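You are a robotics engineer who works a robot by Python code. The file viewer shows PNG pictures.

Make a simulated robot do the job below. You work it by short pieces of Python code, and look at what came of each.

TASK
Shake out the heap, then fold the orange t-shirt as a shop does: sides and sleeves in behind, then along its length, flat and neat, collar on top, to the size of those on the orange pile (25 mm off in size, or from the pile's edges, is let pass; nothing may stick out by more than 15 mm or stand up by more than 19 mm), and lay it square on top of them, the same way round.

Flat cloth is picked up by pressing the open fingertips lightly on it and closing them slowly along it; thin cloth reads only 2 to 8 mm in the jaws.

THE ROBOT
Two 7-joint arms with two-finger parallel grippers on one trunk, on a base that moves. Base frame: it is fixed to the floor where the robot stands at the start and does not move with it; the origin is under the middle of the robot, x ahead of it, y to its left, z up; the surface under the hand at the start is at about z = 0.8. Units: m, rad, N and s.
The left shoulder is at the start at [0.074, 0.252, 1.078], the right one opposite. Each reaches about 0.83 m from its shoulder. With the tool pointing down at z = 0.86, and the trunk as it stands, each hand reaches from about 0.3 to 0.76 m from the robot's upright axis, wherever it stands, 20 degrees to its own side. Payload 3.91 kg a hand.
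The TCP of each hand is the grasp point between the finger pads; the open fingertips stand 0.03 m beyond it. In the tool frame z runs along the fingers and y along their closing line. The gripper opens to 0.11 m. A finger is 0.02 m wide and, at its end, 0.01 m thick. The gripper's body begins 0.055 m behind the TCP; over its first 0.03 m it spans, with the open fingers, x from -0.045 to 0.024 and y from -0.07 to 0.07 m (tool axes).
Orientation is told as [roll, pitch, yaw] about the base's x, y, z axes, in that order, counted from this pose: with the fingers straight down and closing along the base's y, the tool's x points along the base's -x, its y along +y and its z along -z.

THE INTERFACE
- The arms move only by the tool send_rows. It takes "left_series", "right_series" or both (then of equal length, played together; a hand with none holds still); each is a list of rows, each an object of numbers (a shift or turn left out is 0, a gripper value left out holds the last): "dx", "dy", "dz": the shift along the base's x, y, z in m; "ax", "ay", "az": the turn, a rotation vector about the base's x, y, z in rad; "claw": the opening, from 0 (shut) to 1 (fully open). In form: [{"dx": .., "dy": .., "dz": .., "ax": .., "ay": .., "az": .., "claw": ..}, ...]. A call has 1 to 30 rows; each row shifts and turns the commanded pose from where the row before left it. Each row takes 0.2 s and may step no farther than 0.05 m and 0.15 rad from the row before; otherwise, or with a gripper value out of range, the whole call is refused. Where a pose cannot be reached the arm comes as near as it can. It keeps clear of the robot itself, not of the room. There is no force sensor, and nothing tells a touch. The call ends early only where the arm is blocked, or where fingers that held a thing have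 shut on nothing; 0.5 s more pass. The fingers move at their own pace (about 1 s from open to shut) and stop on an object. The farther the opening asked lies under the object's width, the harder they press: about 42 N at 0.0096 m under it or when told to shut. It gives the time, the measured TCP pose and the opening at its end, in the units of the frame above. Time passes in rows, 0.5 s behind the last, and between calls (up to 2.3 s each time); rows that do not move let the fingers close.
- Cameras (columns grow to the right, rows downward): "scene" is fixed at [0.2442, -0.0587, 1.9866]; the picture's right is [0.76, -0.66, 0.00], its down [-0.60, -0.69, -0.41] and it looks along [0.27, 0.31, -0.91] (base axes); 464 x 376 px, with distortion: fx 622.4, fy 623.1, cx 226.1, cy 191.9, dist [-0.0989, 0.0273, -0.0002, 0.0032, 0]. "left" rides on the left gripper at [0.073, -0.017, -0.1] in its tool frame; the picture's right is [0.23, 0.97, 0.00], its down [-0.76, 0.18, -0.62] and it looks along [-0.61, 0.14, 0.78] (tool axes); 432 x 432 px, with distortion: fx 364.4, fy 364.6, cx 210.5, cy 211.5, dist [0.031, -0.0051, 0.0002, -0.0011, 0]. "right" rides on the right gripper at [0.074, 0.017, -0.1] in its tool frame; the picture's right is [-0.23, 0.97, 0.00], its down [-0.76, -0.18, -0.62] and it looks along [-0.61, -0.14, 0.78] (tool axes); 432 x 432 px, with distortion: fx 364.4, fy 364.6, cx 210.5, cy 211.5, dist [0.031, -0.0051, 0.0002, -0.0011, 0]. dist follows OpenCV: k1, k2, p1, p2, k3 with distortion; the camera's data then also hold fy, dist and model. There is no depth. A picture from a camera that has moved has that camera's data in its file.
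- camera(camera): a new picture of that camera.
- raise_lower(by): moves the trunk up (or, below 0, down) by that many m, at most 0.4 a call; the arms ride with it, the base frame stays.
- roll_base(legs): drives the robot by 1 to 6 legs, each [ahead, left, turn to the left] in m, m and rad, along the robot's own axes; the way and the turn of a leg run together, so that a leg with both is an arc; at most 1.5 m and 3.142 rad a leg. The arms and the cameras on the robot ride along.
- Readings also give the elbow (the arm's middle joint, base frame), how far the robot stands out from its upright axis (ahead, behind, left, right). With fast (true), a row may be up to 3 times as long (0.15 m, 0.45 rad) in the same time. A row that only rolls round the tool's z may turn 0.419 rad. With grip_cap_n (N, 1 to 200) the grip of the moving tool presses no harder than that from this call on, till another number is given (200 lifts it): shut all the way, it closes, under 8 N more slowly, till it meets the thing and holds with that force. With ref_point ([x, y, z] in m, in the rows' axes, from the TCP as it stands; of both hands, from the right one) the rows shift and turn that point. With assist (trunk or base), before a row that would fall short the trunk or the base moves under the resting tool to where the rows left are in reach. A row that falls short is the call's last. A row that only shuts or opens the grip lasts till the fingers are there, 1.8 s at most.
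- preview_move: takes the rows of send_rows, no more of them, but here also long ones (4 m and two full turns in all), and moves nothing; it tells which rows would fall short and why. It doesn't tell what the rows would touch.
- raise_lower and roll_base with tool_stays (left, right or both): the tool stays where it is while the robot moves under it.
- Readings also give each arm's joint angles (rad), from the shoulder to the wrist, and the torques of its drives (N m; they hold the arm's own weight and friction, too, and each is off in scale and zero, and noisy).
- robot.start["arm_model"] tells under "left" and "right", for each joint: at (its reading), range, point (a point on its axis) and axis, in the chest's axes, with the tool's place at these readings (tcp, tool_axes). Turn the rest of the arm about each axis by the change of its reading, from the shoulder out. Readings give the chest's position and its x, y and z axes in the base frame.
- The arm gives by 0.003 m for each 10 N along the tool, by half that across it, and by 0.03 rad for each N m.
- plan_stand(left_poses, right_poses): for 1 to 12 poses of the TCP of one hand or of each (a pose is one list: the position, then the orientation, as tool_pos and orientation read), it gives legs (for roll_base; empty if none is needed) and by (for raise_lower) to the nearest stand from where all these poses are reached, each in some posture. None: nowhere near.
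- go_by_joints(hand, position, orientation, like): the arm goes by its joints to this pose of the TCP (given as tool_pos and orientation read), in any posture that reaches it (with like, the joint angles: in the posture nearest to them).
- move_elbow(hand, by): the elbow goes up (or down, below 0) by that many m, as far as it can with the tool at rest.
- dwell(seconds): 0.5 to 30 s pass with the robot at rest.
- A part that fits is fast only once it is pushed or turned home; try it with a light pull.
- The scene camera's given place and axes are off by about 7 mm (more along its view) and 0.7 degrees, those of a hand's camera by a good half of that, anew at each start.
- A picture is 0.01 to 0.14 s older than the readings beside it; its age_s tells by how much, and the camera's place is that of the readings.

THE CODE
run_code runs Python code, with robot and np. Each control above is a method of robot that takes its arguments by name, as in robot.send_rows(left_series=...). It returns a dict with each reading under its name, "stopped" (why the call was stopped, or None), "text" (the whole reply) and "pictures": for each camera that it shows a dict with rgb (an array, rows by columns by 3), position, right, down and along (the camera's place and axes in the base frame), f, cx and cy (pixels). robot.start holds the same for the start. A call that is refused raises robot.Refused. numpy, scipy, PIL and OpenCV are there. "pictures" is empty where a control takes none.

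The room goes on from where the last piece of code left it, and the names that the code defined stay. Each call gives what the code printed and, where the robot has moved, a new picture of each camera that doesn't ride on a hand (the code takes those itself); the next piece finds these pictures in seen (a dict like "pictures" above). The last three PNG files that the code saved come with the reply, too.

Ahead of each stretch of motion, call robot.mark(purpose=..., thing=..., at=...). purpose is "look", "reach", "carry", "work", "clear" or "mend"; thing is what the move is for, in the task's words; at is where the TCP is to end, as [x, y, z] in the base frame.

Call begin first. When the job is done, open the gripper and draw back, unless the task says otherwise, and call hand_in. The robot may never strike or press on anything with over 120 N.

Request:
begin()

```text
The code runs in /workdir/runs/start0.
time: 0.0
left_tool_pos: [0.3536, 0.4016, 1.0764]
left_orientation: [-0.003, 0.005, 0.002]
left_width: 0.11
left_joint angles: [0.504, 1.868, 0.494, 2.107, 2.072, -1.785, 0.672]
left_joint torques: [7.01, 11.57, 6.2, -2.78, 0.01, -0.1, -0.02]
left_elbow: [0.105, 0.5658, 1.1879]
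right_tool_pos: [0.362, 0.0482, 1.0453]
right_orientation: [-0.006, 0.0, 0.005]
right_width: 0.11
right_joint angles: [2.421, 0.094, -1.381, 1.801, 1.92, -1.71, 1.756]
right_joint torques: [16.53, 2.52, 7.27, -2.99, 0.07, -0.24, -0.04]
right_elbow: [0.391, -0.254, 1.1839]
trunk travel left (down, up): [-0.342, 0.172]
robot x, y, heading: [-0.003, 0.0001, -0.0]
stands out: [0.46, 0.31, 0.64, 0.32]
chest position: [0.0572, -0.0, 1.0889]
chest axes: [[0.855, 0.0, -0.5186], [0.0, 1.0, 0.0], [0.5186, 0.0, 0.855]]
at 0 s; pictures: scene
```

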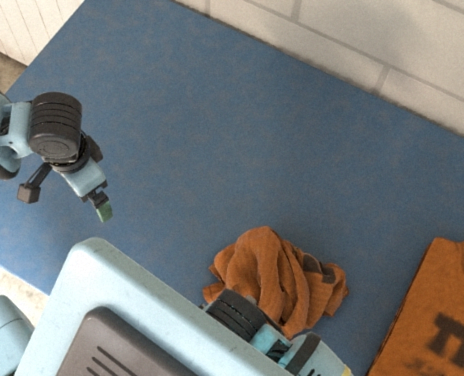

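```python
from PIL import Image
import json
print(robot.start.keys())
for k,v in robot.start.items():
    if k not in ('pictures',): print(k, v)
def save(p,name,s=2):
    im=Image.fromarray(p['rgb']); im=im.resize((im.width*s,im.height*s),Image.LANCZOS); im.save(name)
for c in ['scene','left','right']:
    r=robot.camera(camera=c)
    p=r['pictures'][c]
    print(c,{k:v for k,v in p.items() if k!='rgb'})
    save(p,c+'.png')
```

```text
dict_keys(['stopped', 'text', 'time', 'left_tool_pos', 'left_orientation', 'left_width', 'left_joint angles', 'left_joint torques', 'left_elbow', 'right_tool_pos', 'right_orientation', 'right_width', 'right_joint angles', 'right_joint torques', 'right_elbow', 'trunk travel left (down, up)', 'robot x, y, heading', 'stands out', 'chest position', 'chest axes', 'pictures', 'arm_model'])
stopped None
text time: 0.0
left_tool_pos: [0.3536, 0.4016, 1.0764]
left_orientation: [-0.003, 0.005, 0.002]
left_width: 0.11
left_joint angles: [0.504, 1.868, 0.494, 2.107, 2.072, -1.785, 0.672]
left_joint torques: [7.01, 11.57, 6.2, -2.78, 0.01, -0.1, -0.02]
left_elbow: [0.105, 0.5658, 1.1879]
right_tool_pos: [0.362, 0.0482, 1.0453]
right_orientation: [-0.006, 0.0, 0.005]
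right_width: 0.11
right_joint angles: [2.421, 0.094, -1.381, 1.801, 1.92, -1.71, 1.756]
right_joint torques: [16.53, 2.52, 7.27, -2.99, 0.07, -0.24, -0.04]
right_elbow: [0.391, -0.254, 1.1839]
trunk travel left (down, up): [-0.342, 0.172]
robot x, y, heading: [-0.003, 0.0001, -0.0]
stands out: [0.46, 0.31, 0.64, 0.32]
chest position: [0.0572, -0.0, 1.0889]
chest axes: [[0.855, 0.0, -0.5186], [0.0, 1.0, 0.0], [0.5186, 0.0, 0.855]]
time 0.0
left_tool_pos [0.3536, 0.4016, 1.0764]
left_orientation [-0.003, 0.005, 0.002]
left_width 0.11
left_joint angles [0.504, 1.868, 0.494, 2.107, 2.072, -1.785, 0.672]
left_joint torques [7.01, 11.57, 6.2, -2.78, 0.01, -0.1, -0.02]
left_elbow [0.105, 0.5658, 1.1879]
right_tool_pos [0.362, 0.0482, 1.0453]
right_orientation [-0.006, 0.0, 0.005]
right_width 0.11
right_joint angles [2.421, 0.094, -1.381, 1.801, 1.92, -1.71, 1.756]
right_joint torques [16.53, 2.52, 7.27, -2.99, 0.07, -0.24, -0.04]
right_elbow [0.391, -0.254, 1.1839]
trunk travel left (down, up) [-0.342, 0.172]
robot x, y, heading [-0.003, 0.0001, -0.0]
stands out [0.46, 0.31, 0.64, 0.32]
chest position [0.0572, -0.0, 1.0889]
chest axes [[0.855, 0.0, -0.5186], [0.0, 1.0, 0.0], [0.5186, 0.0, 0.855]]
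arm_model {'left': {'at': [0.5051, 1.86715, 0.4934, 2.10591, 2.07205, -1.7846, 0.6723], 'range': [[-1.15192, 2.96706], [-0.40143, 2.56563], [-2.56563, 2.56563], [0.03491, 2.51327], [-2.86234, 2.86234], [-2.00713, 2.00713], [-3.00197, 3.00197]], 'point': [[0.02, 0.182, 0.0], [0.02, 0.252, 0.0], [0.0059, 0.3475, 0.0255], [-0.0105, 0.5662, 0.1097], [0.0481, 0.5291, 0.1856], [0.1622, 0.4023, 0.3062], [0.1905, 0.4021, 0.259]], 'axis': [[0.0, -1.0, 0.0], [0.8752, 0.0, 0.4838], [0.1413, -0.9564, -0.2555], [0.8221, 0.2571, -0.508], [-0.5465, 0.6067, -0.5772], [-0.5351, -0.7832, -0.3166], [-0.5135, 0.004, 0.8581]], 'slides': [False, False, False, False, False, False, False], 'tcp': [0.2598, 0.4016, 0.1432], 'tool_axes': [[-0.8581, -0.0013, -0.5135], [0.001, 1.0, -0.0041], [0.5135, -0.004, -0.8581]]}, 'right': {'at': [2.42077, 0.0939, -1.3809, 1.8017, 1.91951, -1.71007, 1.75615], 'range': [[-1.15192, 2.96706], [-0.40143, 2.56563], [-2.56563, 2.56563], [0.03491, 2.51327], [-2.86234, 2.86234], [-2.00713, 2.00713], [-3.00197, 3.00197]], 'point': [[0.02, -0.182, 0.0], [0.02, -0.252, 0.0], [0.0856, -0.2614, 0.0747], [0.2363, -0.2539, 0.2547], [0.2324, -0.1542, 0.2796], [0.1844, 0.0491, 0.2832], [0.213, 0.0488, 0.2362]], 'axis': [[0.0, -1.0, 0.0], [0.7512, 0.0, -0.6601], [0.6572, -0.0937, 0.7479], [-0.7494, -0.188, 0.6349], [-0.2294, 0.9732, 0.0174], [0.8398, 0.1888, 0.5089], [0.5191, -0.0051, -0.8547]], 'slides': [False, False, False, False, False, False, False], 'tcp': [0.2831, 0.0481, 0.1208], 'tool_axes': [[-0.8547, -0.0046, -0.5191], [-0.0013, 1.0, -0.0067], [0.5191, -0.0051, -0.8547]]}}
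scene {'position': array([ 0.2442, -0.0587,  1.9866]), 'right': array([ 0.7556, -0.655 ,  0.    ]), 'down': array([-0.5974, -0.6891, -0.4102]), 'along': array([ 0.2687,  0.31  , -0.912 ]), 'f': 622.4, 'cx': 226.1, 'cy': 191.9, 'fy': 623.1, 'dist': array([-0.0989,  0.0273, -0.0002,  0.0032,  0.    ]), 'model': 'radial', 'age_s': 0.034}
left {'position': array([0.2801, 0.3845, 1.1776]), 'right': array([-0.2289,  0.9735, -0.001 ]), 'down': array([0.765 , 0.1805, 0.6182]), 'along': array([ 0.6019,  0.1407, -0.7861]), 'f': 364.4, 'cx': 210.5, 'cy': 211.5, 'fy': 364.6, 'dist': array([ 0.031 , -0.0051,  0.0002, -0.0011,  0.    ]), 'model': 'radial', 'age_s': 0.039}
right {'position': array([0.2879, 0.0651, 1.1449]), 'right': array([ 0.2222,  0.9751, -0.0032]), 'down': array([ 0.7621, -0.1715,  0.6243]), 'along': array([ 0.6082, -0.1411, -0.7812]), 'f': 364.4, 'cx': 210.5, 'cy': 211.5, 'fy': 364.6, 'dist': array([ 0.031 , -0.0051,  0.0002, -0.0011,  0.    ]), 'model': 'radial', 'age_s': 0.024}
at 0 s; pictures: scene.png, left.png, right.png
```

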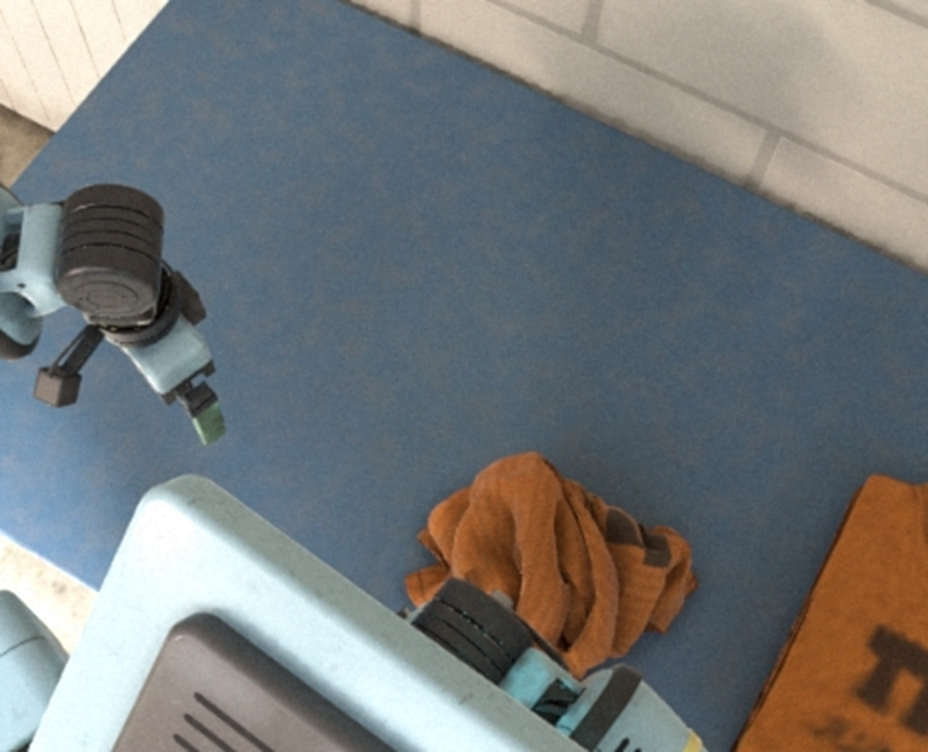

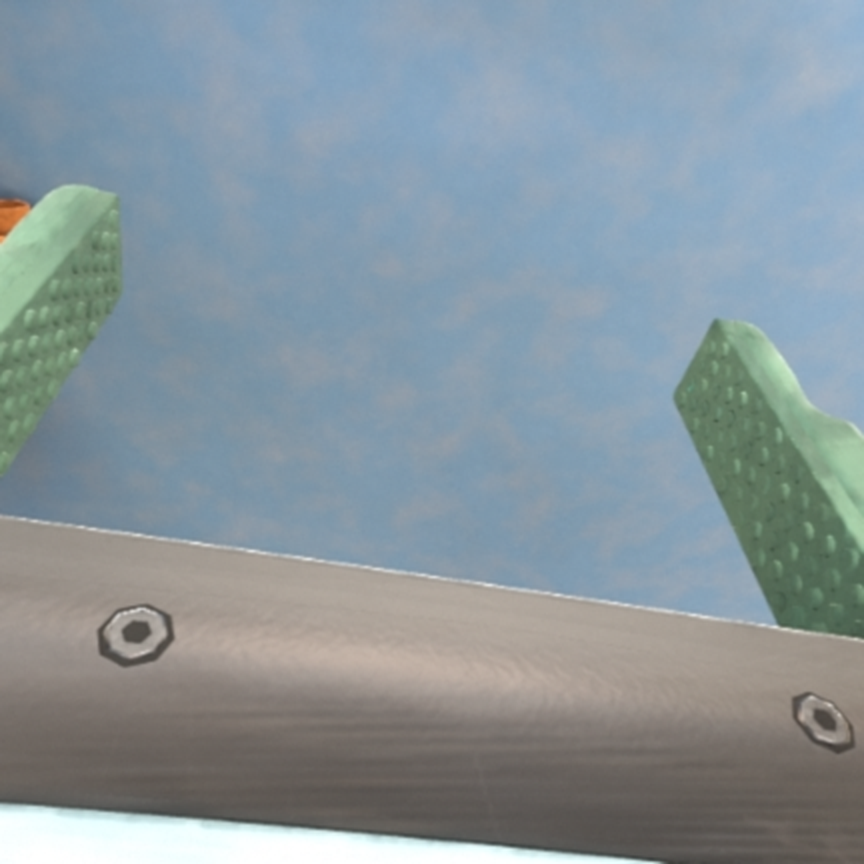

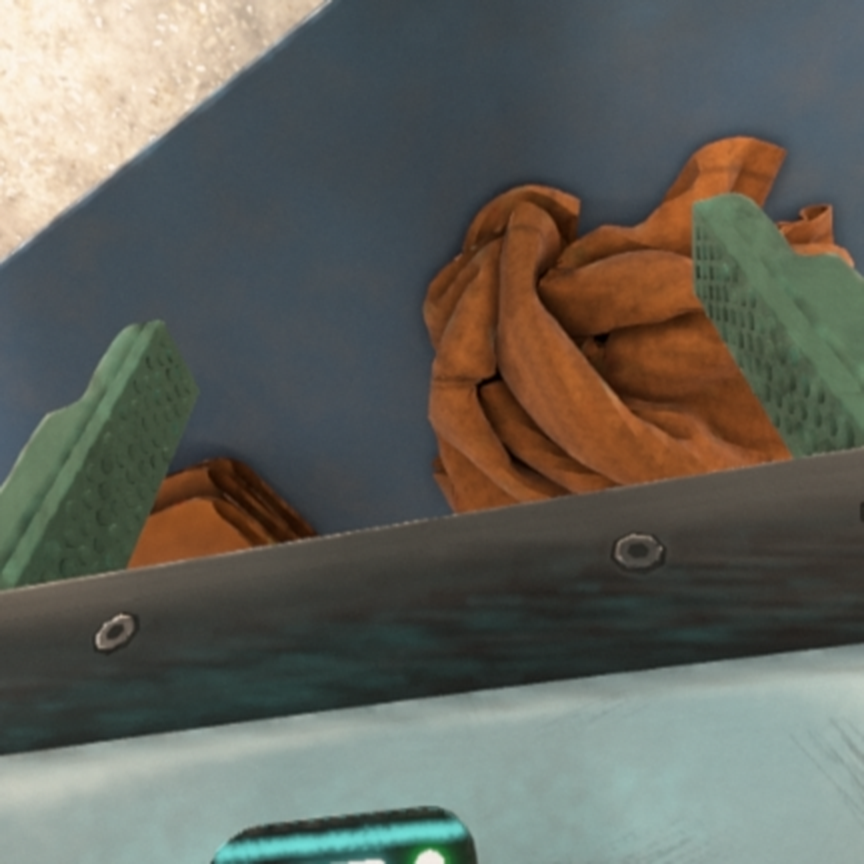

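```python
import cv2
from PIL import ImageDraw
from scipy.spatial.transform import Rotation as Rot
def KD(p):
    return np.array([[p['f'],0,p['cx']],[0,p['fy'],p['cy']],[0,0,1.]]), np.array(p['dist'],float)
def RC(p): return np.array([p['right'],p['down'],p['along']],float)
def proj(p,P):
    P=np.asarray(P,float); Q=(P-np.array(p['position']))@RC(p).T
    z=Q[...,2]; zz=np.where(z>1e-3,z,1e-3); x=Q[...,0]/zz; y=Q[...,1]/zz
    k1,k2,p1,p2,k3=p['dist']; r2=x*x+y*y
    f=1+k1*r2+k2*r2**2+k3*r2**3
    xd=x*f+2*p1*x*y+p2*(r2+2*x*x); yd=y*f+p1*(r2+2*y*y)+2*p2*x*y
    u=p['f']*xd+p['cx']; v=p['fy']*yd+p['cy']
    bad=(z<=1e-3)|(r2>1.3)
    return np.stack([np.where(bad,-1000,u),np.where(bad,-1000,v)],-1)
def ray(p,u,v):
    K,D=KD(p); n=cv2.undistortPoints(np.array([[[u,v]]],float),K,D)[0,0]
    d=RC(p).T@np.array([n[0],n[1],1]); return d/np.linalg.norm(d)
def bp(p,u,v,z=0.8):
    d=ray(p,u,v); o=np.array(p['position']); return o+d*(z-o[2])/d[2]
def tri(obs):
    A=np.zeros((3,3)); b=np.zeros(3)
    for p,u,v in obs:
        d=ray(p,u,v); M=np.eye(3)-np.outer(d,d); A+=M; b+=M@np.array(p['position'])
    X=np.linalg.solve(A,b)
    return X,[np.round(proj(p,X)-[u,v],1) for p,u,v in obs]
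def ortho(p,name=None,z=0.8,xr=(0.1,1.1),yr=(-0.6,0.9),res=0.0015,grid=0.1,gain=1.0):
    xs=np.arange(xr[1],xr[0],-res); ys=np.arange(yr[1],yr[0],-res)
    X,Y=np.meshgrid(xs,ys,indexing='ij')
    uv=proj(p,np.stack([X,Y,np.full_like(X,z)],-1)).astype(np.float32)
    im=cv2.remap(p['rgb'],uv[...,0],uv[...,1],cv2.INTER_CUBIC)
    if name is None: return im
    im=np.clip(im.astype(float)*gain,0,255).astype(np.uint8)
    I=Image.fromarray(im); d=ImageDraw.Draw(I,'RGBA')
    for x in np.arange(np.ceil(xr[0]/grid)*grid,xr[1],grid):
        r=(xr[1]-x)/res; d.line([(0,r),(I.width,r)],fill=(255,255,255,70)); d.text((2,r-11),'%.2f'%x,fill=(255,255,0,255))
    for y in np.arange(np.ceil(yr[0]/grid)*grid,yr[1],grid):
        c=(yr[1]-y)/res; d.line([(c,0),(c,I.height)],fill=(255,255,255,70)); d.text((c+2,2),'%.2f'%y,fill=(255,255,0,255))
    I.save(name); return im
def cam(c): return robot.camera(camera=c)['pictures'][c]
S0=cam('scene'); L0=cam('left'); R0=cam('right')
ortho(S0,'o.png',yr=(-0.5,1.1),xr=(0.0,1.2));ortho(R0,'o2.png',yr=(-0.5,1.1),xr=(0.0,1.2));
```

```text
at 0 s; pictures: o.png, o2.png
```

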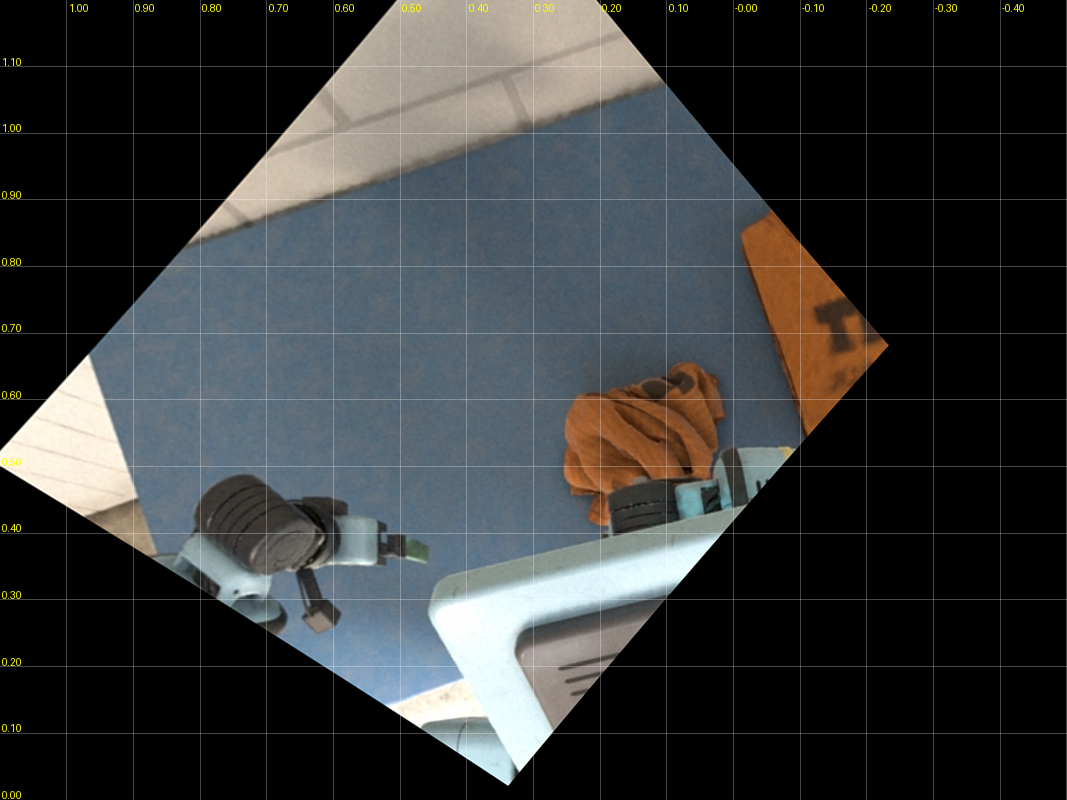

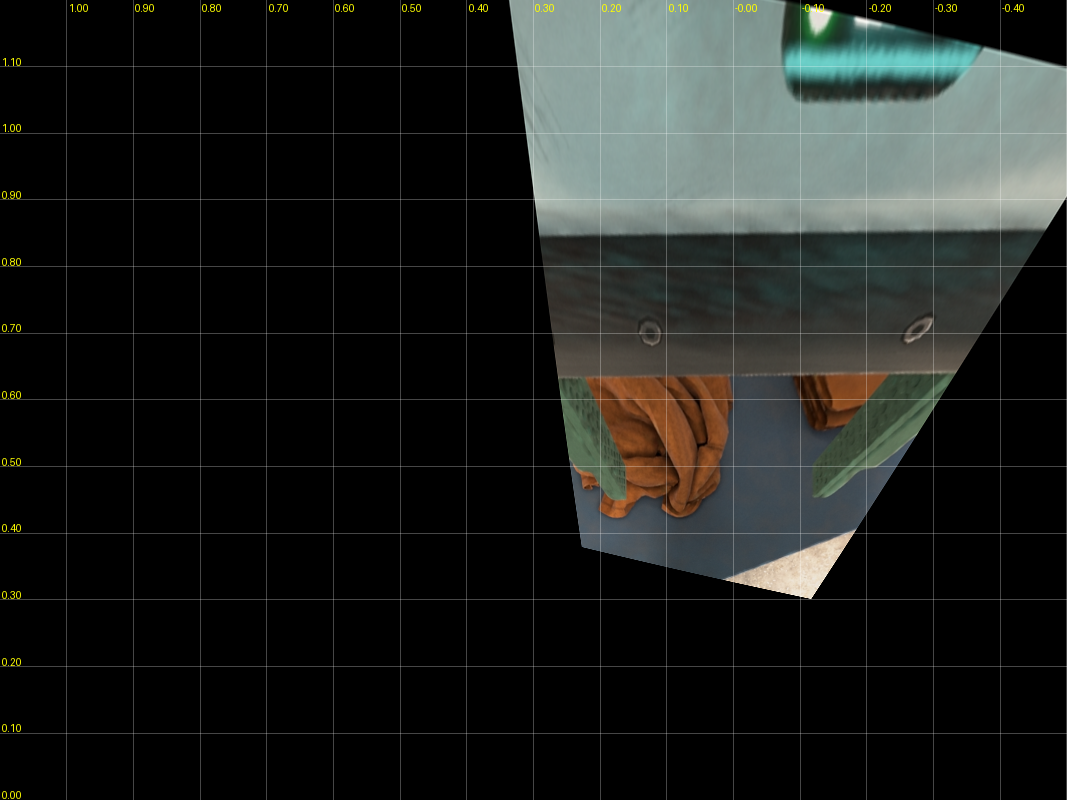

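```python
th=np.radians(20)
N=np.array([np.cos(th),np.sin(th),0]); T=np.array([-np.sin(th),np.cos(th),0]); Z=np.array([0,0,1.])
def W(n,t,z): return n*N+t*T+z*Z
for x in [0.7,0.75,0.8,0.85,0.9,1.0]:
    print(x, robot.plan_stand(left_poses=[[x,0.25,0.83,0,0,0]],right_poses=[[x,-0.25,0.83,0,0,0]])['text'])
for z in [1.5,1.6,1.7]:
    print(z, robot.plan_stand(left_poses=[[0.5,0.2,z,0,-1.57,0]],right_poses=[[0.5,-0.2,z,0,-1.57,0]])['text'])
print(robot.preview_move(left_series=[dict(dx=0.45,dy=-0.15,dz=-0.25)])['text'])
import inspect
print([m for m in dir(robot) if not m.startswith('_')])
```

```text
0.7 legs: [[0.15, 0.0, 0.0]]
by: 0.0
0.75 legs: [[0.15, 0.0, 0.0]]
by: -0.1
0.8 legs: [[0.225, 0.0, 0.0]]
by: 0.0
0.85 legs: [[0.375, -0.15, 0.0]]
by: 0.1
0.9 legs: [[0.375, -0.15, 0.0]]
by: 0.1
1.0 legs: None
by: None
1.5 legs: []
by: 0.0
1.6 legs: []
by: 0.1
1.7 legs: [[0.225, 0.0, 0.0]]
by: 0.1
left hand would fall short: row 1 (row 1: joint 2 at its end (1 is at the shoulder); short by 0.177 m and 0.0 rad; no clear posture reaches the last pose from here; it does with the base 0.2 m ahead and 0.0 to the left; with assist the robot looks for a place from which the rows are in reach)
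['Refused', 'start']
at 0 s; pictures: scene
```

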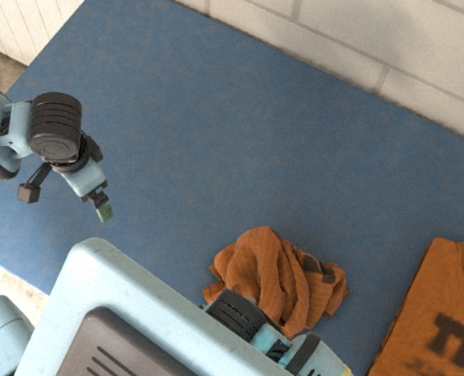

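```python
for n in [0.7,0.8,0.85,0.9,0.95,1.0]:
    print(n, robot.plan_stand(left_poses=[list(W(n,0.45,0.83))+[0,0,th]],right_poses=[list(W(n,-0.05,0.83))+[0,0,th]])['text'].replace('\n',' '))
for x in [-0.1,-0.3,-0.5]:
    print(x, robot.plan_stand(left_poses=[[x,0.25,0.83,0,0,0]],right_poses=[[x,-0.25,0.83,0,0,0]])['text'].replace('\n',' '))
AM=robot.start['arm_model']
R0T=np.diag([-1.,1,-1])
def Rof(o): return Rot.from_euler('xyz',o).as_matrix()@R0T
def Oof(R): return Rot.from_matrix(R@R0T).as_euler('xyz')
def fk_chest(h,q):
    m=AM[h]; R=np.eye(3); p=np.zeros(3); pts=[]; axs=[]
    for i in range(7):
        a=np.array(m['axis'][i]); a=a/np.linalg.norm(a); c=np.array(m['point'][i])
        pts.append(R@c+p); axs.append(R@a)
        Ri=Rot.from_rotvec(a*(q[i]-m['at'][i])).as_matrix()
        p=R@(c-Ri@c)+p; R=R@Ri
    return R@np.array(m['tcp'])+p, R@np.array(m['tool_axes']).T, np.array(pts), np.array(axs)
def fk(h,q,st):
    C=np.array(st['chest axes']).T; c=np.array(st['chest position'])
    p,R,pts,axs=fk_chest(h,q); return C@p+c, C@R, pts@C.T+c, axs@C.T
st=robot.start
for h in ['left','right']:
    p,R,pts,ax=fk(h,st[h+'_joint angles'],st); print(p,R.round(2),pts.round(3))
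```

```text
0.7 legs: [[0.15, 0.225, 0.0]] by: 0.0
0.8 legs: [[0.225, 0.15, 0.0], [0.0, 0.0, 0.262]] by: 0.0
0.85 legs: [[0.225, 0.3, 0.0], [0.0, 0.0, 0.262]] by: 0.1
0.9 legs: [[0.225, 0.3, 0.0], [0.0, 0.0, 0.262]] by: 0.1
0.95 legs: None by: None
1.0 legs: None by: None
-0.1 legs: [[0.075, 0.0, 0.0]] by: 0.0
-0.3 legs: [] by: 0.0
-0.5 legs: [[-0.075, 0.0, 0.0]] by: 0.0
[0.35338332 0.40141817 1.07643439] [[-1.    0.   -0.01]
 [ 0.    1.   -0.  ]
 [ 0.01 -0.   -1.  ]] [[0.074 0.182 1.079]
 [0.074 0.252 1.079]
 [0.076 0.347 1.108]
 [0.105 0.566 1.188]
 [0.195 0.529 1.223]
 [0.355 0.402 1.266]
 [0.354 0.402 1.211]]
[0.36202788 0.04810689 1.04548204] [[-1. -0.  0.]
 [-0.  1. -0.]
 [-0. -0. -1.]] [[ 0.074 -0.182  1.079]
 [ 0.074 -0.252  1.079]
 [ 0.169 -0.261  1.108]
 [ 0.391 -0.254  1.184]
 [ 0.401 -0.154  1.208]
 [ 0.362  0.049  1.236]
 [ 0.362  0.049  1.181]]
at 0 s; pictures: scene
```

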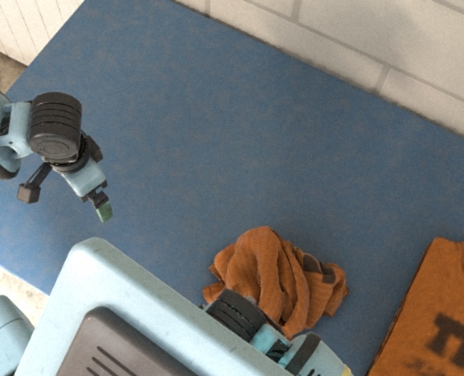

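```python
from scipy.spatial.transform import Slerp
TF=np.array([N,T,Z]).T   # table frame -> base
def toT(p): return np.asarray(p)@TF
def RT(yaw=0,pitch=0,roll=0):
    # tool orientation in the table frame (deg): pitch>0 = fingers lean back to the robot, applied before yaw
    return TF@Rot.from_euler('xyz',[roll,pitch,yaw],degrees=True).as_matrix()@R0T
ST={'s':robot.start}
CMD={}
def sync(r,hands=('left','right')):
    ST['s']=r
    for h in hands: CMD[h]=[np.array(r[h+'_tool_pos'],float),Rof(r[h+'_orientation'])]
sync(robot.start)
def show(r):
    ST['s']=r
    for h in ['left','right']:
        p=np.array(r[h+'_tool_pos']); R=Rof(r[h+'_orientation'])
        print(h,'ntz',toT(p).round(4),'err',(toT(p-CMD[h][0])*1000).round(1),'rpy',Rot.from_matrix(TF.T@R@R0T).as_euler('xyz',degrees=True).round(1),'w',r[h+'_width'],'q',np.round(r[h+'_joint angles'],2),'elb',toT(r[h+'_elbow']).round(2))
    b=r['robot x, y, heading']; print('t',r['time'],'base',toT([b[0],b[1],0])[:2].round(3),round(np.degrees(b[2]-th),1),'chest',toT(r['chest position']).round(3),'stopped',r['stopped'])
def base_to(n,t,head=0,**kw):
    b=ST['s']['robot x, y, heading']; d=W(n,t,0)[:2]-np.array(b[:2]); dth=th+np.radians(head)-b[2]
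    a=-(b[2]+dth/2); v=np.array([[np.cos(a),-np.sin(a)],[np.sin(a),np.cos(a)]])@d/np.sinc(dth/2/np.pi)
    r=robot.roll_base(legs=[[float(v[0]),float(v[1]),float(dth)]],**kw); sync(r); show(r); return r
def plan(segs,v=0.04,w=0.13):
    # segs: list of dicts {'left':(ntz,R,claw),'right':..., 'n':rows, 'v':m/row}; None keeps a value
    cur={h:[CMD[h][0].copy(),CMD[h][1].copy()] for h in CMD}; rows={'left':[],'right':[]}; used=set()
    for s in segs:
        tg={}; n=1
        for h in cur:
            g=s.get(h); 
            if g is None: tg[h]=(cur[h][0],cur[h][1],None); continue
            used.add(h); g=tuple(g)+(None,)*(3-len(g))
            p=cur[h][0] if g[0] is None else W(*g[0]); R=cur[h][1] if g[1] is None else g[1]
            tg[h]=(p,R,g[2])
            n=max(n,int(np.ceil(np.linalg.norm(p-cur[h][0])/s.get('v',v)-1e-6)),int(np.ceil(Rot.from_matrix(R@cur[h][1].T).magnitude()/s.get('w',w)-1e-6)))
        n=max(n,s.get('n',1))
        for h in cur:
            p,R,c=tg[h]; d=(p-cur[h][0])/n; a=Rot.from_matrix(R@cur[h][1].T).as_rotvec()/n
            for i in range(n):
                row=dict(dx=float(d[0]),dy=float(d[1]),dz=float(d[2]),ax=float(a[0]),ay=float(a[1]),az=float(a[2]))
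                if c is not None:
                    row['claw']=float(c[0]+(c[1]-c[0])*(i+1)/n) if isinstance(c,(tuple,list)) else float(c)
                rows[h].append(row)
            cur[h]=[p,R]
    return {h:rows[h] for h in used},cur
def pv(segs,**kw):
    rows,cur=plan(segs,**kw); n=len(next(iter(rows.values())))
    if n>30:
        rows,cur=plan([{k:x for k,x in s.items() if k in('left','right')} for s in segs],v=9,w=9)
    t=robot.preview_move(**{h+'_series':rows[h] for h in rows})['text']; print(n,'rows:',t); return t
def go(segs,v=0.04,w=0.13,quiet=False,**kw):
    rows,cur=plan(segs,v,w); n=len(next(iter(rows.values())))
    for i in range(0,n,30):
        r=robot.send_rows(**{h+'_series':rows[h][i:i+30] for h in rows},**kw)
        if r['stopped'] or 'short' in r['text']:
            print('!!',r['text']); sync(r); show(r); r['bad']=True; return r
    for h in cur: CMD[h]=cur[h]
    ST['s']=r
    if not quiet: show(r)
    r['bad']=False
    return r
def mark(purpose,thing,ntz): robot.mark(purpose=purpose,thing=thing,at=[float(x) for x in W(*ntz)])
def orthoT(p,name=None,z=0.8,nr=(0.2,1.1),tr=(-0.6,0.75),res=0.0013,grid=0.1,gain=1.0,marks=()):
    ns=np.arange(nr[1],nr[0],-res); ts=np.arange(tr[1],tr[0],-res)
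    A,B=np.meshgrid(ns,ts,indexing='ij')
    uv=proj(p,A[...,None]*N+B[...,None]*T+z*Z).astype(np.float32)
    im=cv2.remap(p['rgb'],uv[...,0],uv[...,1],cv2.INTER_CUBIC)
    if name is None: return im
    im2=np.clip(im.astype(float)*gain,0,255).astype(np.uint8)
    I=Image.fromarray(im2); d=ImageDraw.Draw(I,'RGBA')
    for x in np.arange(np.ceil(nr[0]/grid)*grid,nr[1],grid):
        r=(nr[1]-x)/res; d.line([(0,r),(I.width,r)],fill=(255,255,255,50)); d.text((2,r-11),'%.2f'%x,fill=(255,255,0,255))
    for y in np.arange(np.ceil(tr[0]/grid)*grid,tr[1],grid):
        c=(tr[1]-y)/res; d.line([(c,0),(c,I.height)],fill=(255,255,255,50)); d.text((c+2,2),'%.2f'%y,fill=(255,255,0,255))
    for m in marks:
        r=(nr[1]-m[0])/res; c=(tr[1]-m[1])/res; d.ellipse([c-3,r-3,c+3,r+3],outline=(0,255,0,255))
    I.save(name); return im
mark('reach','the heap',(0.46,0.05,1.05))
r=base_to(0.10,0.15)
segs=[dict(left=((0.50,0.02,1.06),RT(0,15)),right=((0.55,-0.42,1.18),RT(0,20)))]
pv(segs)
S=cam('scene'); orthoT(S,'o.png')
```

```text
left ntz [0.4576 0.5491 1.0763] err [0. 0. 0.] rpy [-0.3  0.4 -0.1] w 0.11 q [ 0.5   1.87  0.49  2.11  2.07 -1.78  0.67] elb [0.21 0.71 1.19]
right ntz [0.4648 0.1956 1.0454] err [0. 0. 0.] rpy [-0.3  0.   0.1] w 0.11 q [ 2.42  0.09 -1.38  1.8   1.92 -1.71  1.76] elb [ 0.49 -0.11  1.18]
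t 2.4 base [0.104 0.148] -0.2 chest [0.16  0.149 1.089] stopped None
16 rows: left hand would fall short: row 9, 10, 11, 12, 13, 14, 15, 16 (row 9: joint 2 at its end (1 is at the shoulder); short by 0.008 m and 0.0 rad; the last pose is in reach with the trunk moved by 0.15 m; with assist the robot looks for a place from which the rows are in reach)
right hand would fall short: row 11, 12, 13, 14, 15, 16 (row 11: joint 1, 6 at its end (1 is at the shoulder); short by 0.021 m and 0.017 rad; another posture of the arm reaches the last pose; with assist the robot looks for a place from which the rows are in reach)
at 2 s; pictures: scene, o.png
```

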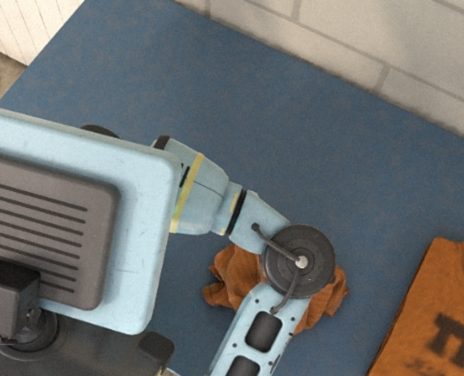

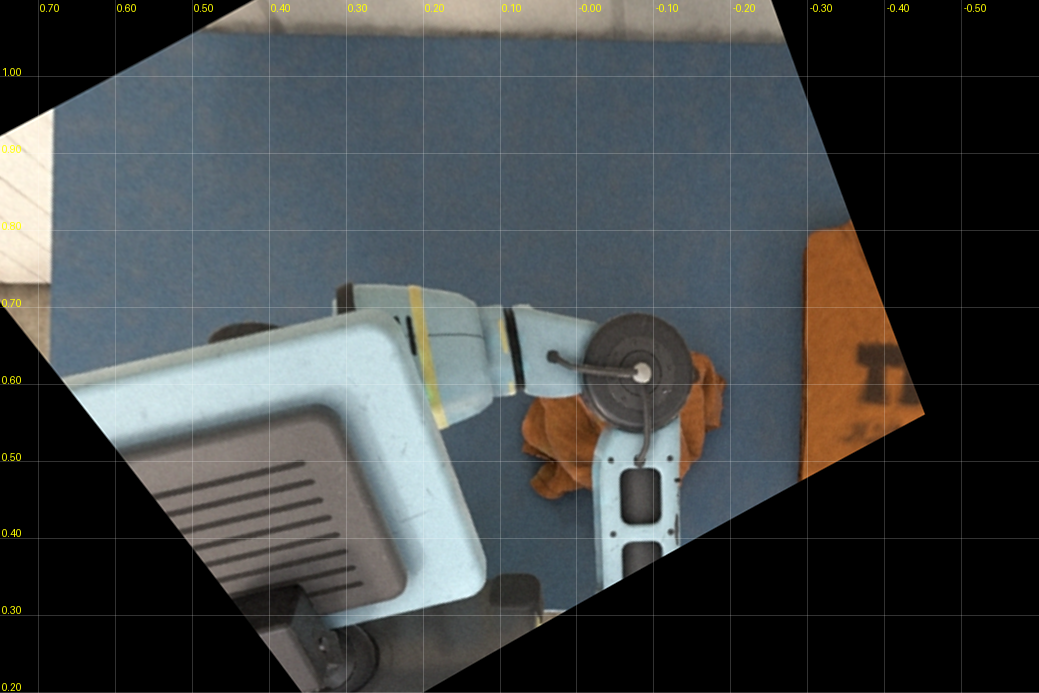

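```python
mark('reach','the heap',(0.46,0.2,1.19))
r=robot.raise_lower(by=0.14); sync(r); show(r); print(r['chest axes'],r['trunk travel left (down, up)'],r['stands out'])
from scipy.optimize import least_squares
def ik(h,ntz,R,st=None,q0=None,tries=12,seed=0):
    st=st or ST['s']; rg=np.array(AM[h]['range']); P=W(*ntz); rs=np.random.RandomState(seed); out=[]
    mid=rg.mean(1); half=(rg[:,1]-rg[:,0])/2
    for k in range(tries):
        q=np.clip(q0 if (k==0 and q0 is not None) else (st[h+'_joint angles'] if k==0 else rg[:,0]+rs.rand(7)*2*half),rg[:,0]+1e-3,rg[:,1]-1e-3)
        def f(q):
            p,Rr,_,_=fk(h,q,st); return np.r_[(p-P)*100,Rot.from_matrix(Rr@R.T).as_rotvec()*30,0.3*((q-mid)/half)**3]
        s=least_squares(f,q,bounds=(rg[:,0],rg[:,1]),max_nfev=60)
        if np.linalg.norm(s.fun[:6])<0.15:
            m=np.minimum(s.x-rg[:,0],rg[:,1]-s.x).min()
            if not any(np.abs(s.x-o[1]).max()<0.2 for o in out): out.append((round(m,2),s.x.round(2),toT(fk(h,s.x,st)[2][3]).round(2)))
    return sorted(out,key=lambda o:-o[0])
segs=[dict(left=((0.50,0.08,1.06),RT(0,10)),right=((0.52,-0.42,1.18),RT(0,10)))]
pv(segs)
for h in ['left','right']:
    print(h); [print(o) for o in ik(h,*segs[0][h])]
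```

```text
left ntz [0.4588 0.5496 1.2143] err [0. 0. 0.] rpy [-0.3  0.4 -0.1] w 0.11 q [ 0.15  2.1   0.33  1.99  2.14 -1.54  0.52] elb [0.18 0.68 1.4 ]
right ntz [0.4656 0.1957 1.1837] err [0. 0. 0.] rpy [-0.2  0.1  0.1] w 0.11 q [ 1.95  0.06 -1.26  1.68  1.74 -1.87  1.66] elb [ 0.46 -0.1   1.28]
t 4.7 base [0.104 0.148] -0.2 chest [0.113 0.149 1.234] stopped None
[[0.9097, 0.3277, -0.2552], [-0.339, 0.9408, -0.0002], [0.24, 0.0867, 0.9669]] [-0.482, 0.032] [0.43, 0.28, 0.62, 0.32]
16 rows: left hand would fall short: row 10, 11, 12, 13, 14, 15, 16 (row 10: joint 2 at its end (1 is at the shoulder); short by 0.005 m and 0.0 rad; the last pose is in reach with the trunk moved by -0.2 m; with assist the robot looks for a place from which the rows are in reach)
left
(np.float64(0.43), array([ 2.  ,  0.03, -1.72,  1.48, -1.21,  1.47, -1.73]), array([0.46, 0.38, 1.28]))
(np.float64(0.43), array([ 1.95,  0.03, -1.66,  1.48,  1.88, -1.52,  1.43]), array([0.46, 0.38, 1.27]))
right
(np.float64(0.4), array([2.27, 0.  , 1.74, 1.31, 0.94, 1.59, 1.88]), array([ 0.44, -0.13,  1.37]))
(np.float64(0.34), array([ 2.18, -0.01,  1.62,  1.31, -2.09, -1.66, -1.31]), array([ 0.44, -0.13,  1.34]))
(np.float64(0.06), array([-0.2 ,  2.36, -0.02,  1.31, -0.74,  1.47,  2.94]), array([ 0.26, -0.34,  1.43]))
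(np.float64(0.01), array([ 2.31,  1.24, -1.81,  1.31,  1.68, -2.  ,  0.07]), array([ 0.26, -0.41,  1.29]))
at 5 s; pictures: scene
```

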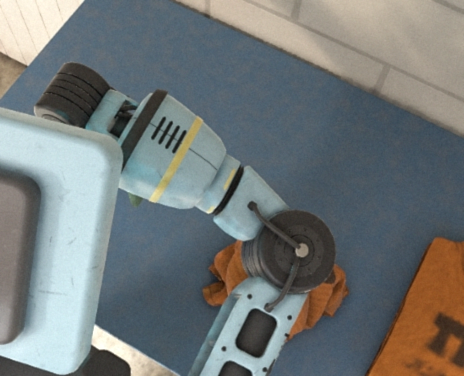

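```python
for g in [((0.44,-0.36,1.15),RT(0,0)),((0.45,-0.30,1.15),RT(-15,0)),((0.45,-0.33,1.12),RT(-10,0))]:
    pv([dict(right=g)]); [print(o) for o in ik('right',*g)]
for g in [((0.46,0.02,1.05),RT(0,0)),((0.48,0.08,1.05),RT(-30,0)),((0.55,0.15,1.05),RT(-90,0)),((0.52,0.12,1.05),RT(-60,0))]:
    pv([dict(left=g)]); [print(o) for o in ik('left',*g)]
```

```text
14 rows: every row is in reach
(np.float64(0.55), array([ 0.44,  2.  , -0.17,  1.92,  1.97, -1.45,  0.25]), array([ 0.14, -0.41,  1.36]))
(np.float64(0.17), array([ 2.36, -0.23,  1.75,  1.92,  1.1 ,  1.36,  1.55]), array([ 0.42, -0.06,  1.39]))
(np.float64(0.15), array([ 2.24, -0.25,  1.64,  1.92, -1.96, -1.47, -1.64]), array([ 0.43, -0.05,  1.36]))
(np.float64(0.14), array([ 0.47,  1.92, -0.14,  1.92, -1.22,  1.53, -2.86]), array([ 0.14, -0.42,  1.34]))
(np.float64(0.11), array([ 0.18,  1.57,  0.43,  1.92, -1.45,  1.9 , -2.77]), array([ 0.16, -0.44,  1.24]))
(np.float64(0.0), array([ 0.19,  2.53, -0.42,  1.92, -0.64,  0.98,  3.  ]), array([ 0.18, -0.3 ,  1.49]))
13 rows: every row is in reach
(np.float64(0.49), array([ 0.25,  1.98,  0.08,  2.03, -1.17,  1.46, -2.43]), array([ 0.16, -0.41,  1.36]))
(np.float64(0.13), array([ 1.96,  1.48, -1.35,  2.03,  1.74, -1.88,  0.83]), array([ 0.19, -0.43,  1.24]))
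(np.float64(0.13), array([ 1.96,  1.48, -1.35,  2.03, -1.4 ,  1.88, -2.31]), array([ 0.19, -0.43,  1.24]))
(np.float64(0.03), array([ 2.51, -0.37,  1.93,  2.03,  1.02,  1.25,  1.96]), array([ 0.39, -0.01,  1.42]))
(np.float64(0.0), array([ 1.91, -0.4 ,  1.31,  2.03, -1.78, -1.8 , -1.4 ]), array([ 0.45, -0.  ,  1.26]))
14 rows: every row is in reach
(np.float64(0.41), array([ 0.3 ,  1.93, -0.05,  1.99, -1.24,  1.43, -2.59]), array([ 0.16, -0.42,  1.34]))
(np.float64(0.2), array([ 1.66,  1.54, -1.14,  1.99,  1.67, -1.81,  0.63]), array([ 0.17, -0.44,  1.23]))
(np.float64(0.2), array([ 1.66,  1.54, -1.14,  1.99, -1.47,  1.81, -2.51]), array([ 0.17, -0.44,  1.23]))
(np.float64(0.11), array([ 2.39, -0.29,  1.89,  1.99,  1.11,  1.24,  1.78]), array([ 0.41, -0.04,  1.4 ]))
(np.float64(0.09), array([ 2.31, -0.31,  1.81,  1.99, -1.97, -1.33, -1.4 ]), array([ 0.42, -0.03,  1.37]))
14 rows: left hand would fall short: row 7, 8, 9, 10, 11, 12, 13, 14 (row 7: the arm would meet the other arm; short by 0.006 m and 0.0 rad; the last pose is in reach with the trunk moved by -0.15 m; with assist the robot looks for a place from which the rows are in reach)
(np.float64(0.27), array([ 2.  , -0.13, -1.7 ,  1.54, -1.39,  1.42, -1.49]), array([0.45, 0.33, 1.28]))
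(np.float64(0.27), array([ 1.96, -0.13, -1.67,  1.54,  1.71, -1.46,  1.66]), array([0.46, 0.33, 1.27]))
13 rows: left hand would fall short: row 8, 9, 10, 11, 12, 13 (row 8: the arm would meet the other arm; short by 0.035 m and 0.035 rad; no clear posture reaches the last pose from here; it does with the base 0.071 m ahead and -0.071 to the left and the trunk moved by -0.15; it does with the tool turned by [-0.297, 0.436, 0.0] rad about the base axes; with assist the robot looks for a place from which the rows are in reach)
(np.float64(0.45), array([ 2.01,  0.05, -1.72,  1.68, -1.41,  1.41, -2.05]), array([0.46, 0.39, 1.28]))
(np.float64(0.45), array([ 1.98,  0.05, -1.69,  1.68,  1.71, -1.45,  1.09]), array([0.46, 0.39, 1.27]))
13 rows: left hand would fall short: row 9, 10, 11, 12, 13 (row 9: the arm would meet the other arm; short by 0.006 m and 0.017 rad; the last pose is in reach with the trunk moved by -0.2 m; with assist the robot looks for a place from which the rows are in reach)
(np.float64(0.09), array([ 2.12,  0.19, -1.9 ,  1.61, -1.29,  1.3 ,  2.91]), array([0.45, 0.43, 1.31]))
12 rows: left hand would fall short: row 8, 9, 10, 11, 12 (row 8: the arm would meet the other arm; short by 0.035 m and 0.087 rad; no clear posture reaches the last pose from here; it does with the base -0.1 m ahead and 0.0 to the left; it does with the tool turned by [-0.401, 0.332, 0.0] rad about the base axes; with assist the robot looks for a place from which the rows are in reach)
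(np.float64(0.55), array([ 1.97,  0.16, -1.7 ,  1.65,  1.7 , -1.46,  0.44]), array([0.46, 0.42, 1.27]))
(np.float64(0.3), array([ 1.98,  0.16, -1.71,  1.65, -1.43,  1.45, -2.7 ]), array([0.46, 0.42, 1.27]))
at 5 s; pictures: scene
```

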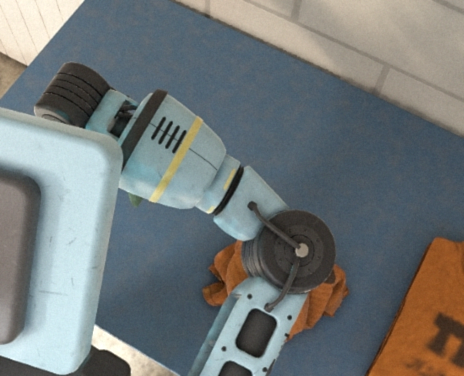

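```python
mark('look','the orange pile',(0.44,-0.36,1.15))
r=go([dict(right=((0.44,-0.36,1.15),RT(0,0)))],v=0.045)
R1=cam('right'); S1=cam('scene'); save(R1,'r.png'); orthoT(R1,'o2.png',z=0.84,nr=(0.3,1.0),tr=(-0.8,-0.1),res=0.0008,gain=1.3)
def crop(p,box,name,s=5,gain=1.0):
    a=p['rgb'][box[1]:box[3],box[0]:box[2]]; a=np.clip(a*gain,0,255).astype(np.uint8)
    Image.fromarray(a).resize((a.shape[1]*s,a.shape[0]*s),Image.BICUBIC).save(name)
orthoT(S1,'o.png',z=0.83,nr=(0.3,0.85),tr=(-0.45,0.15),res=0.0006,gain=1.3)
```

```text
left ntz [0.4576 0.5497 1.2158] err [-1.1  0.1  1.5] rpy [-0.3  0.2 -0.1] w 0.11 q [ 0.16  2.1   0.33  1.99  2.14 -1.54  0.53] elb [0.18 0.68 1.4 ]
right ntz [ 0.4393 -0.36    1.1517] err [-0.7  0.   1.7] rpy [-0.2  0.3  0.2] w 0.11 q [ 1.87  1.57 -1.26  1.92  1.69 -1.9   0.36] elb [ 0.16 -0.44  1.24]
t 7.9 base [0.104 0.148] -0.2 chest [0.113 0.149 1.234] stopped None
at 8 s; pictures: scene, r.png, o2.png, o.png
```

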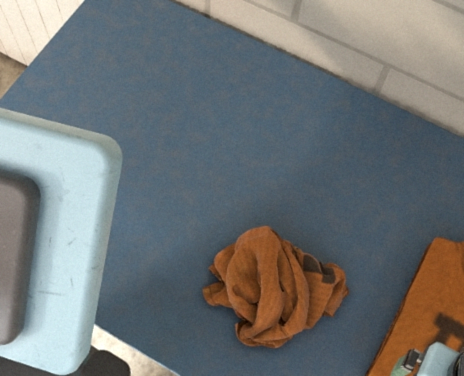

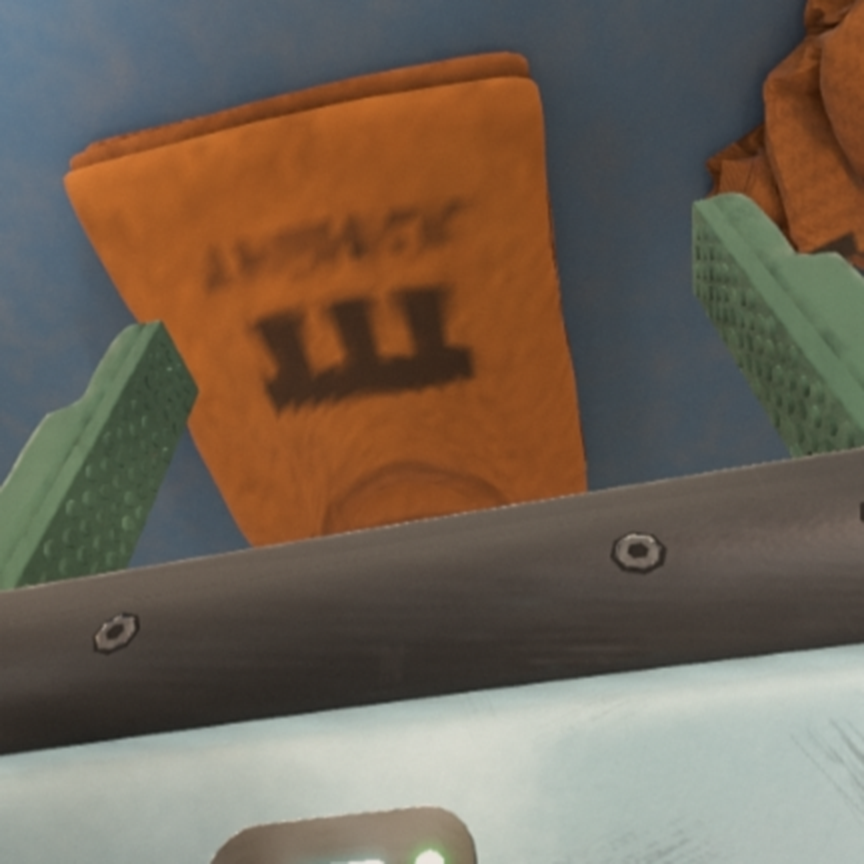

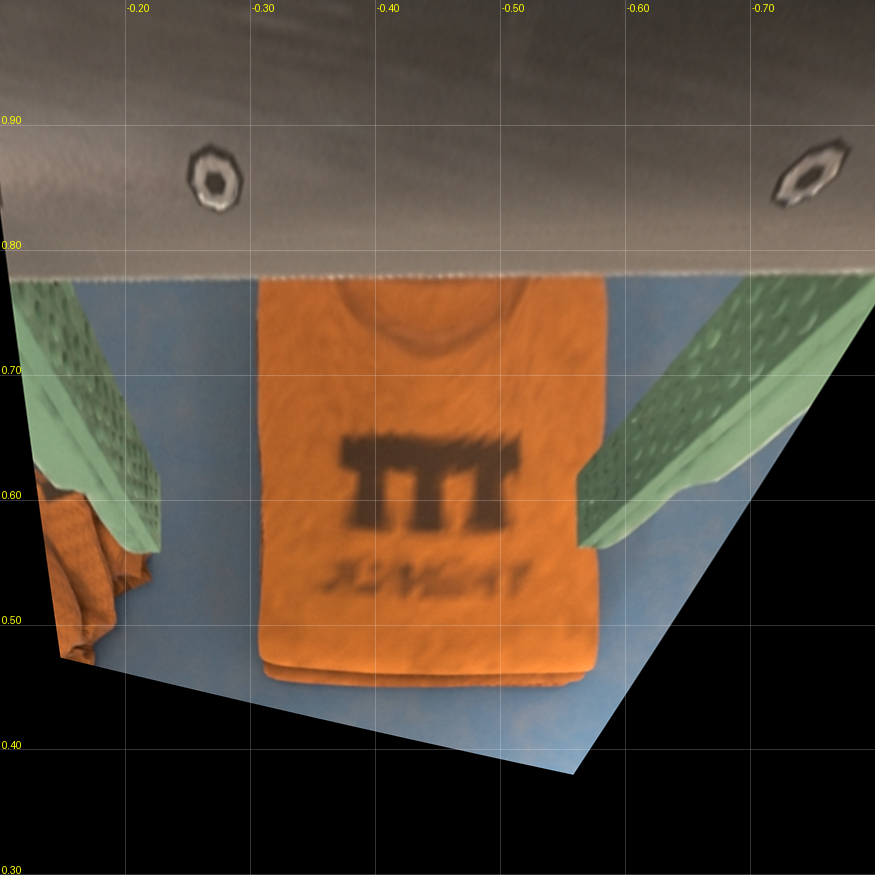

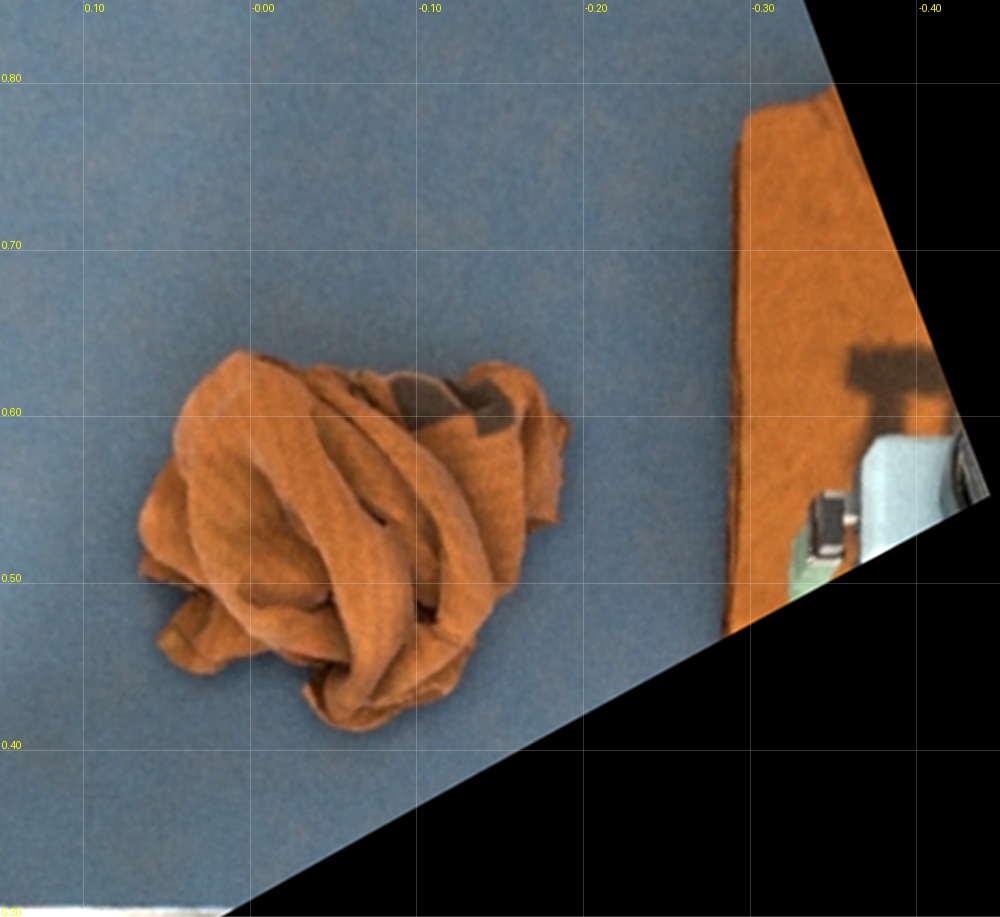

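```python
crop(R0,(200,50,432,270),'a.png',s=5,gain=1.6)
crop(R1,(330,0,432,140),'b.png',s=6,gain=1.6)
for nm,obs in [('pile corner top R0/R1',[(R0,100,249),(R1,268,40)]),('pile corner bot',[(R0,112,230),(R1,262,28)])]:
    X,e=tri(obs); print(nm,toT(X).round(4),e)
crop(S1,(190,215,360,360),'c.png',s=6,gain=1.4)
```

```text
pile corner top R0/R1 [ 0.4735 -0.3073  0.8416] [array([-0. , -0.1]), array([0.1, 0. ])]
pile corner bot [ 0.4749 -0.307   0.8026] [array([-3.5, -2.5]), array([2.3, 4.4])]
at 8 s; pictures: a.png, b.png, c.png
```

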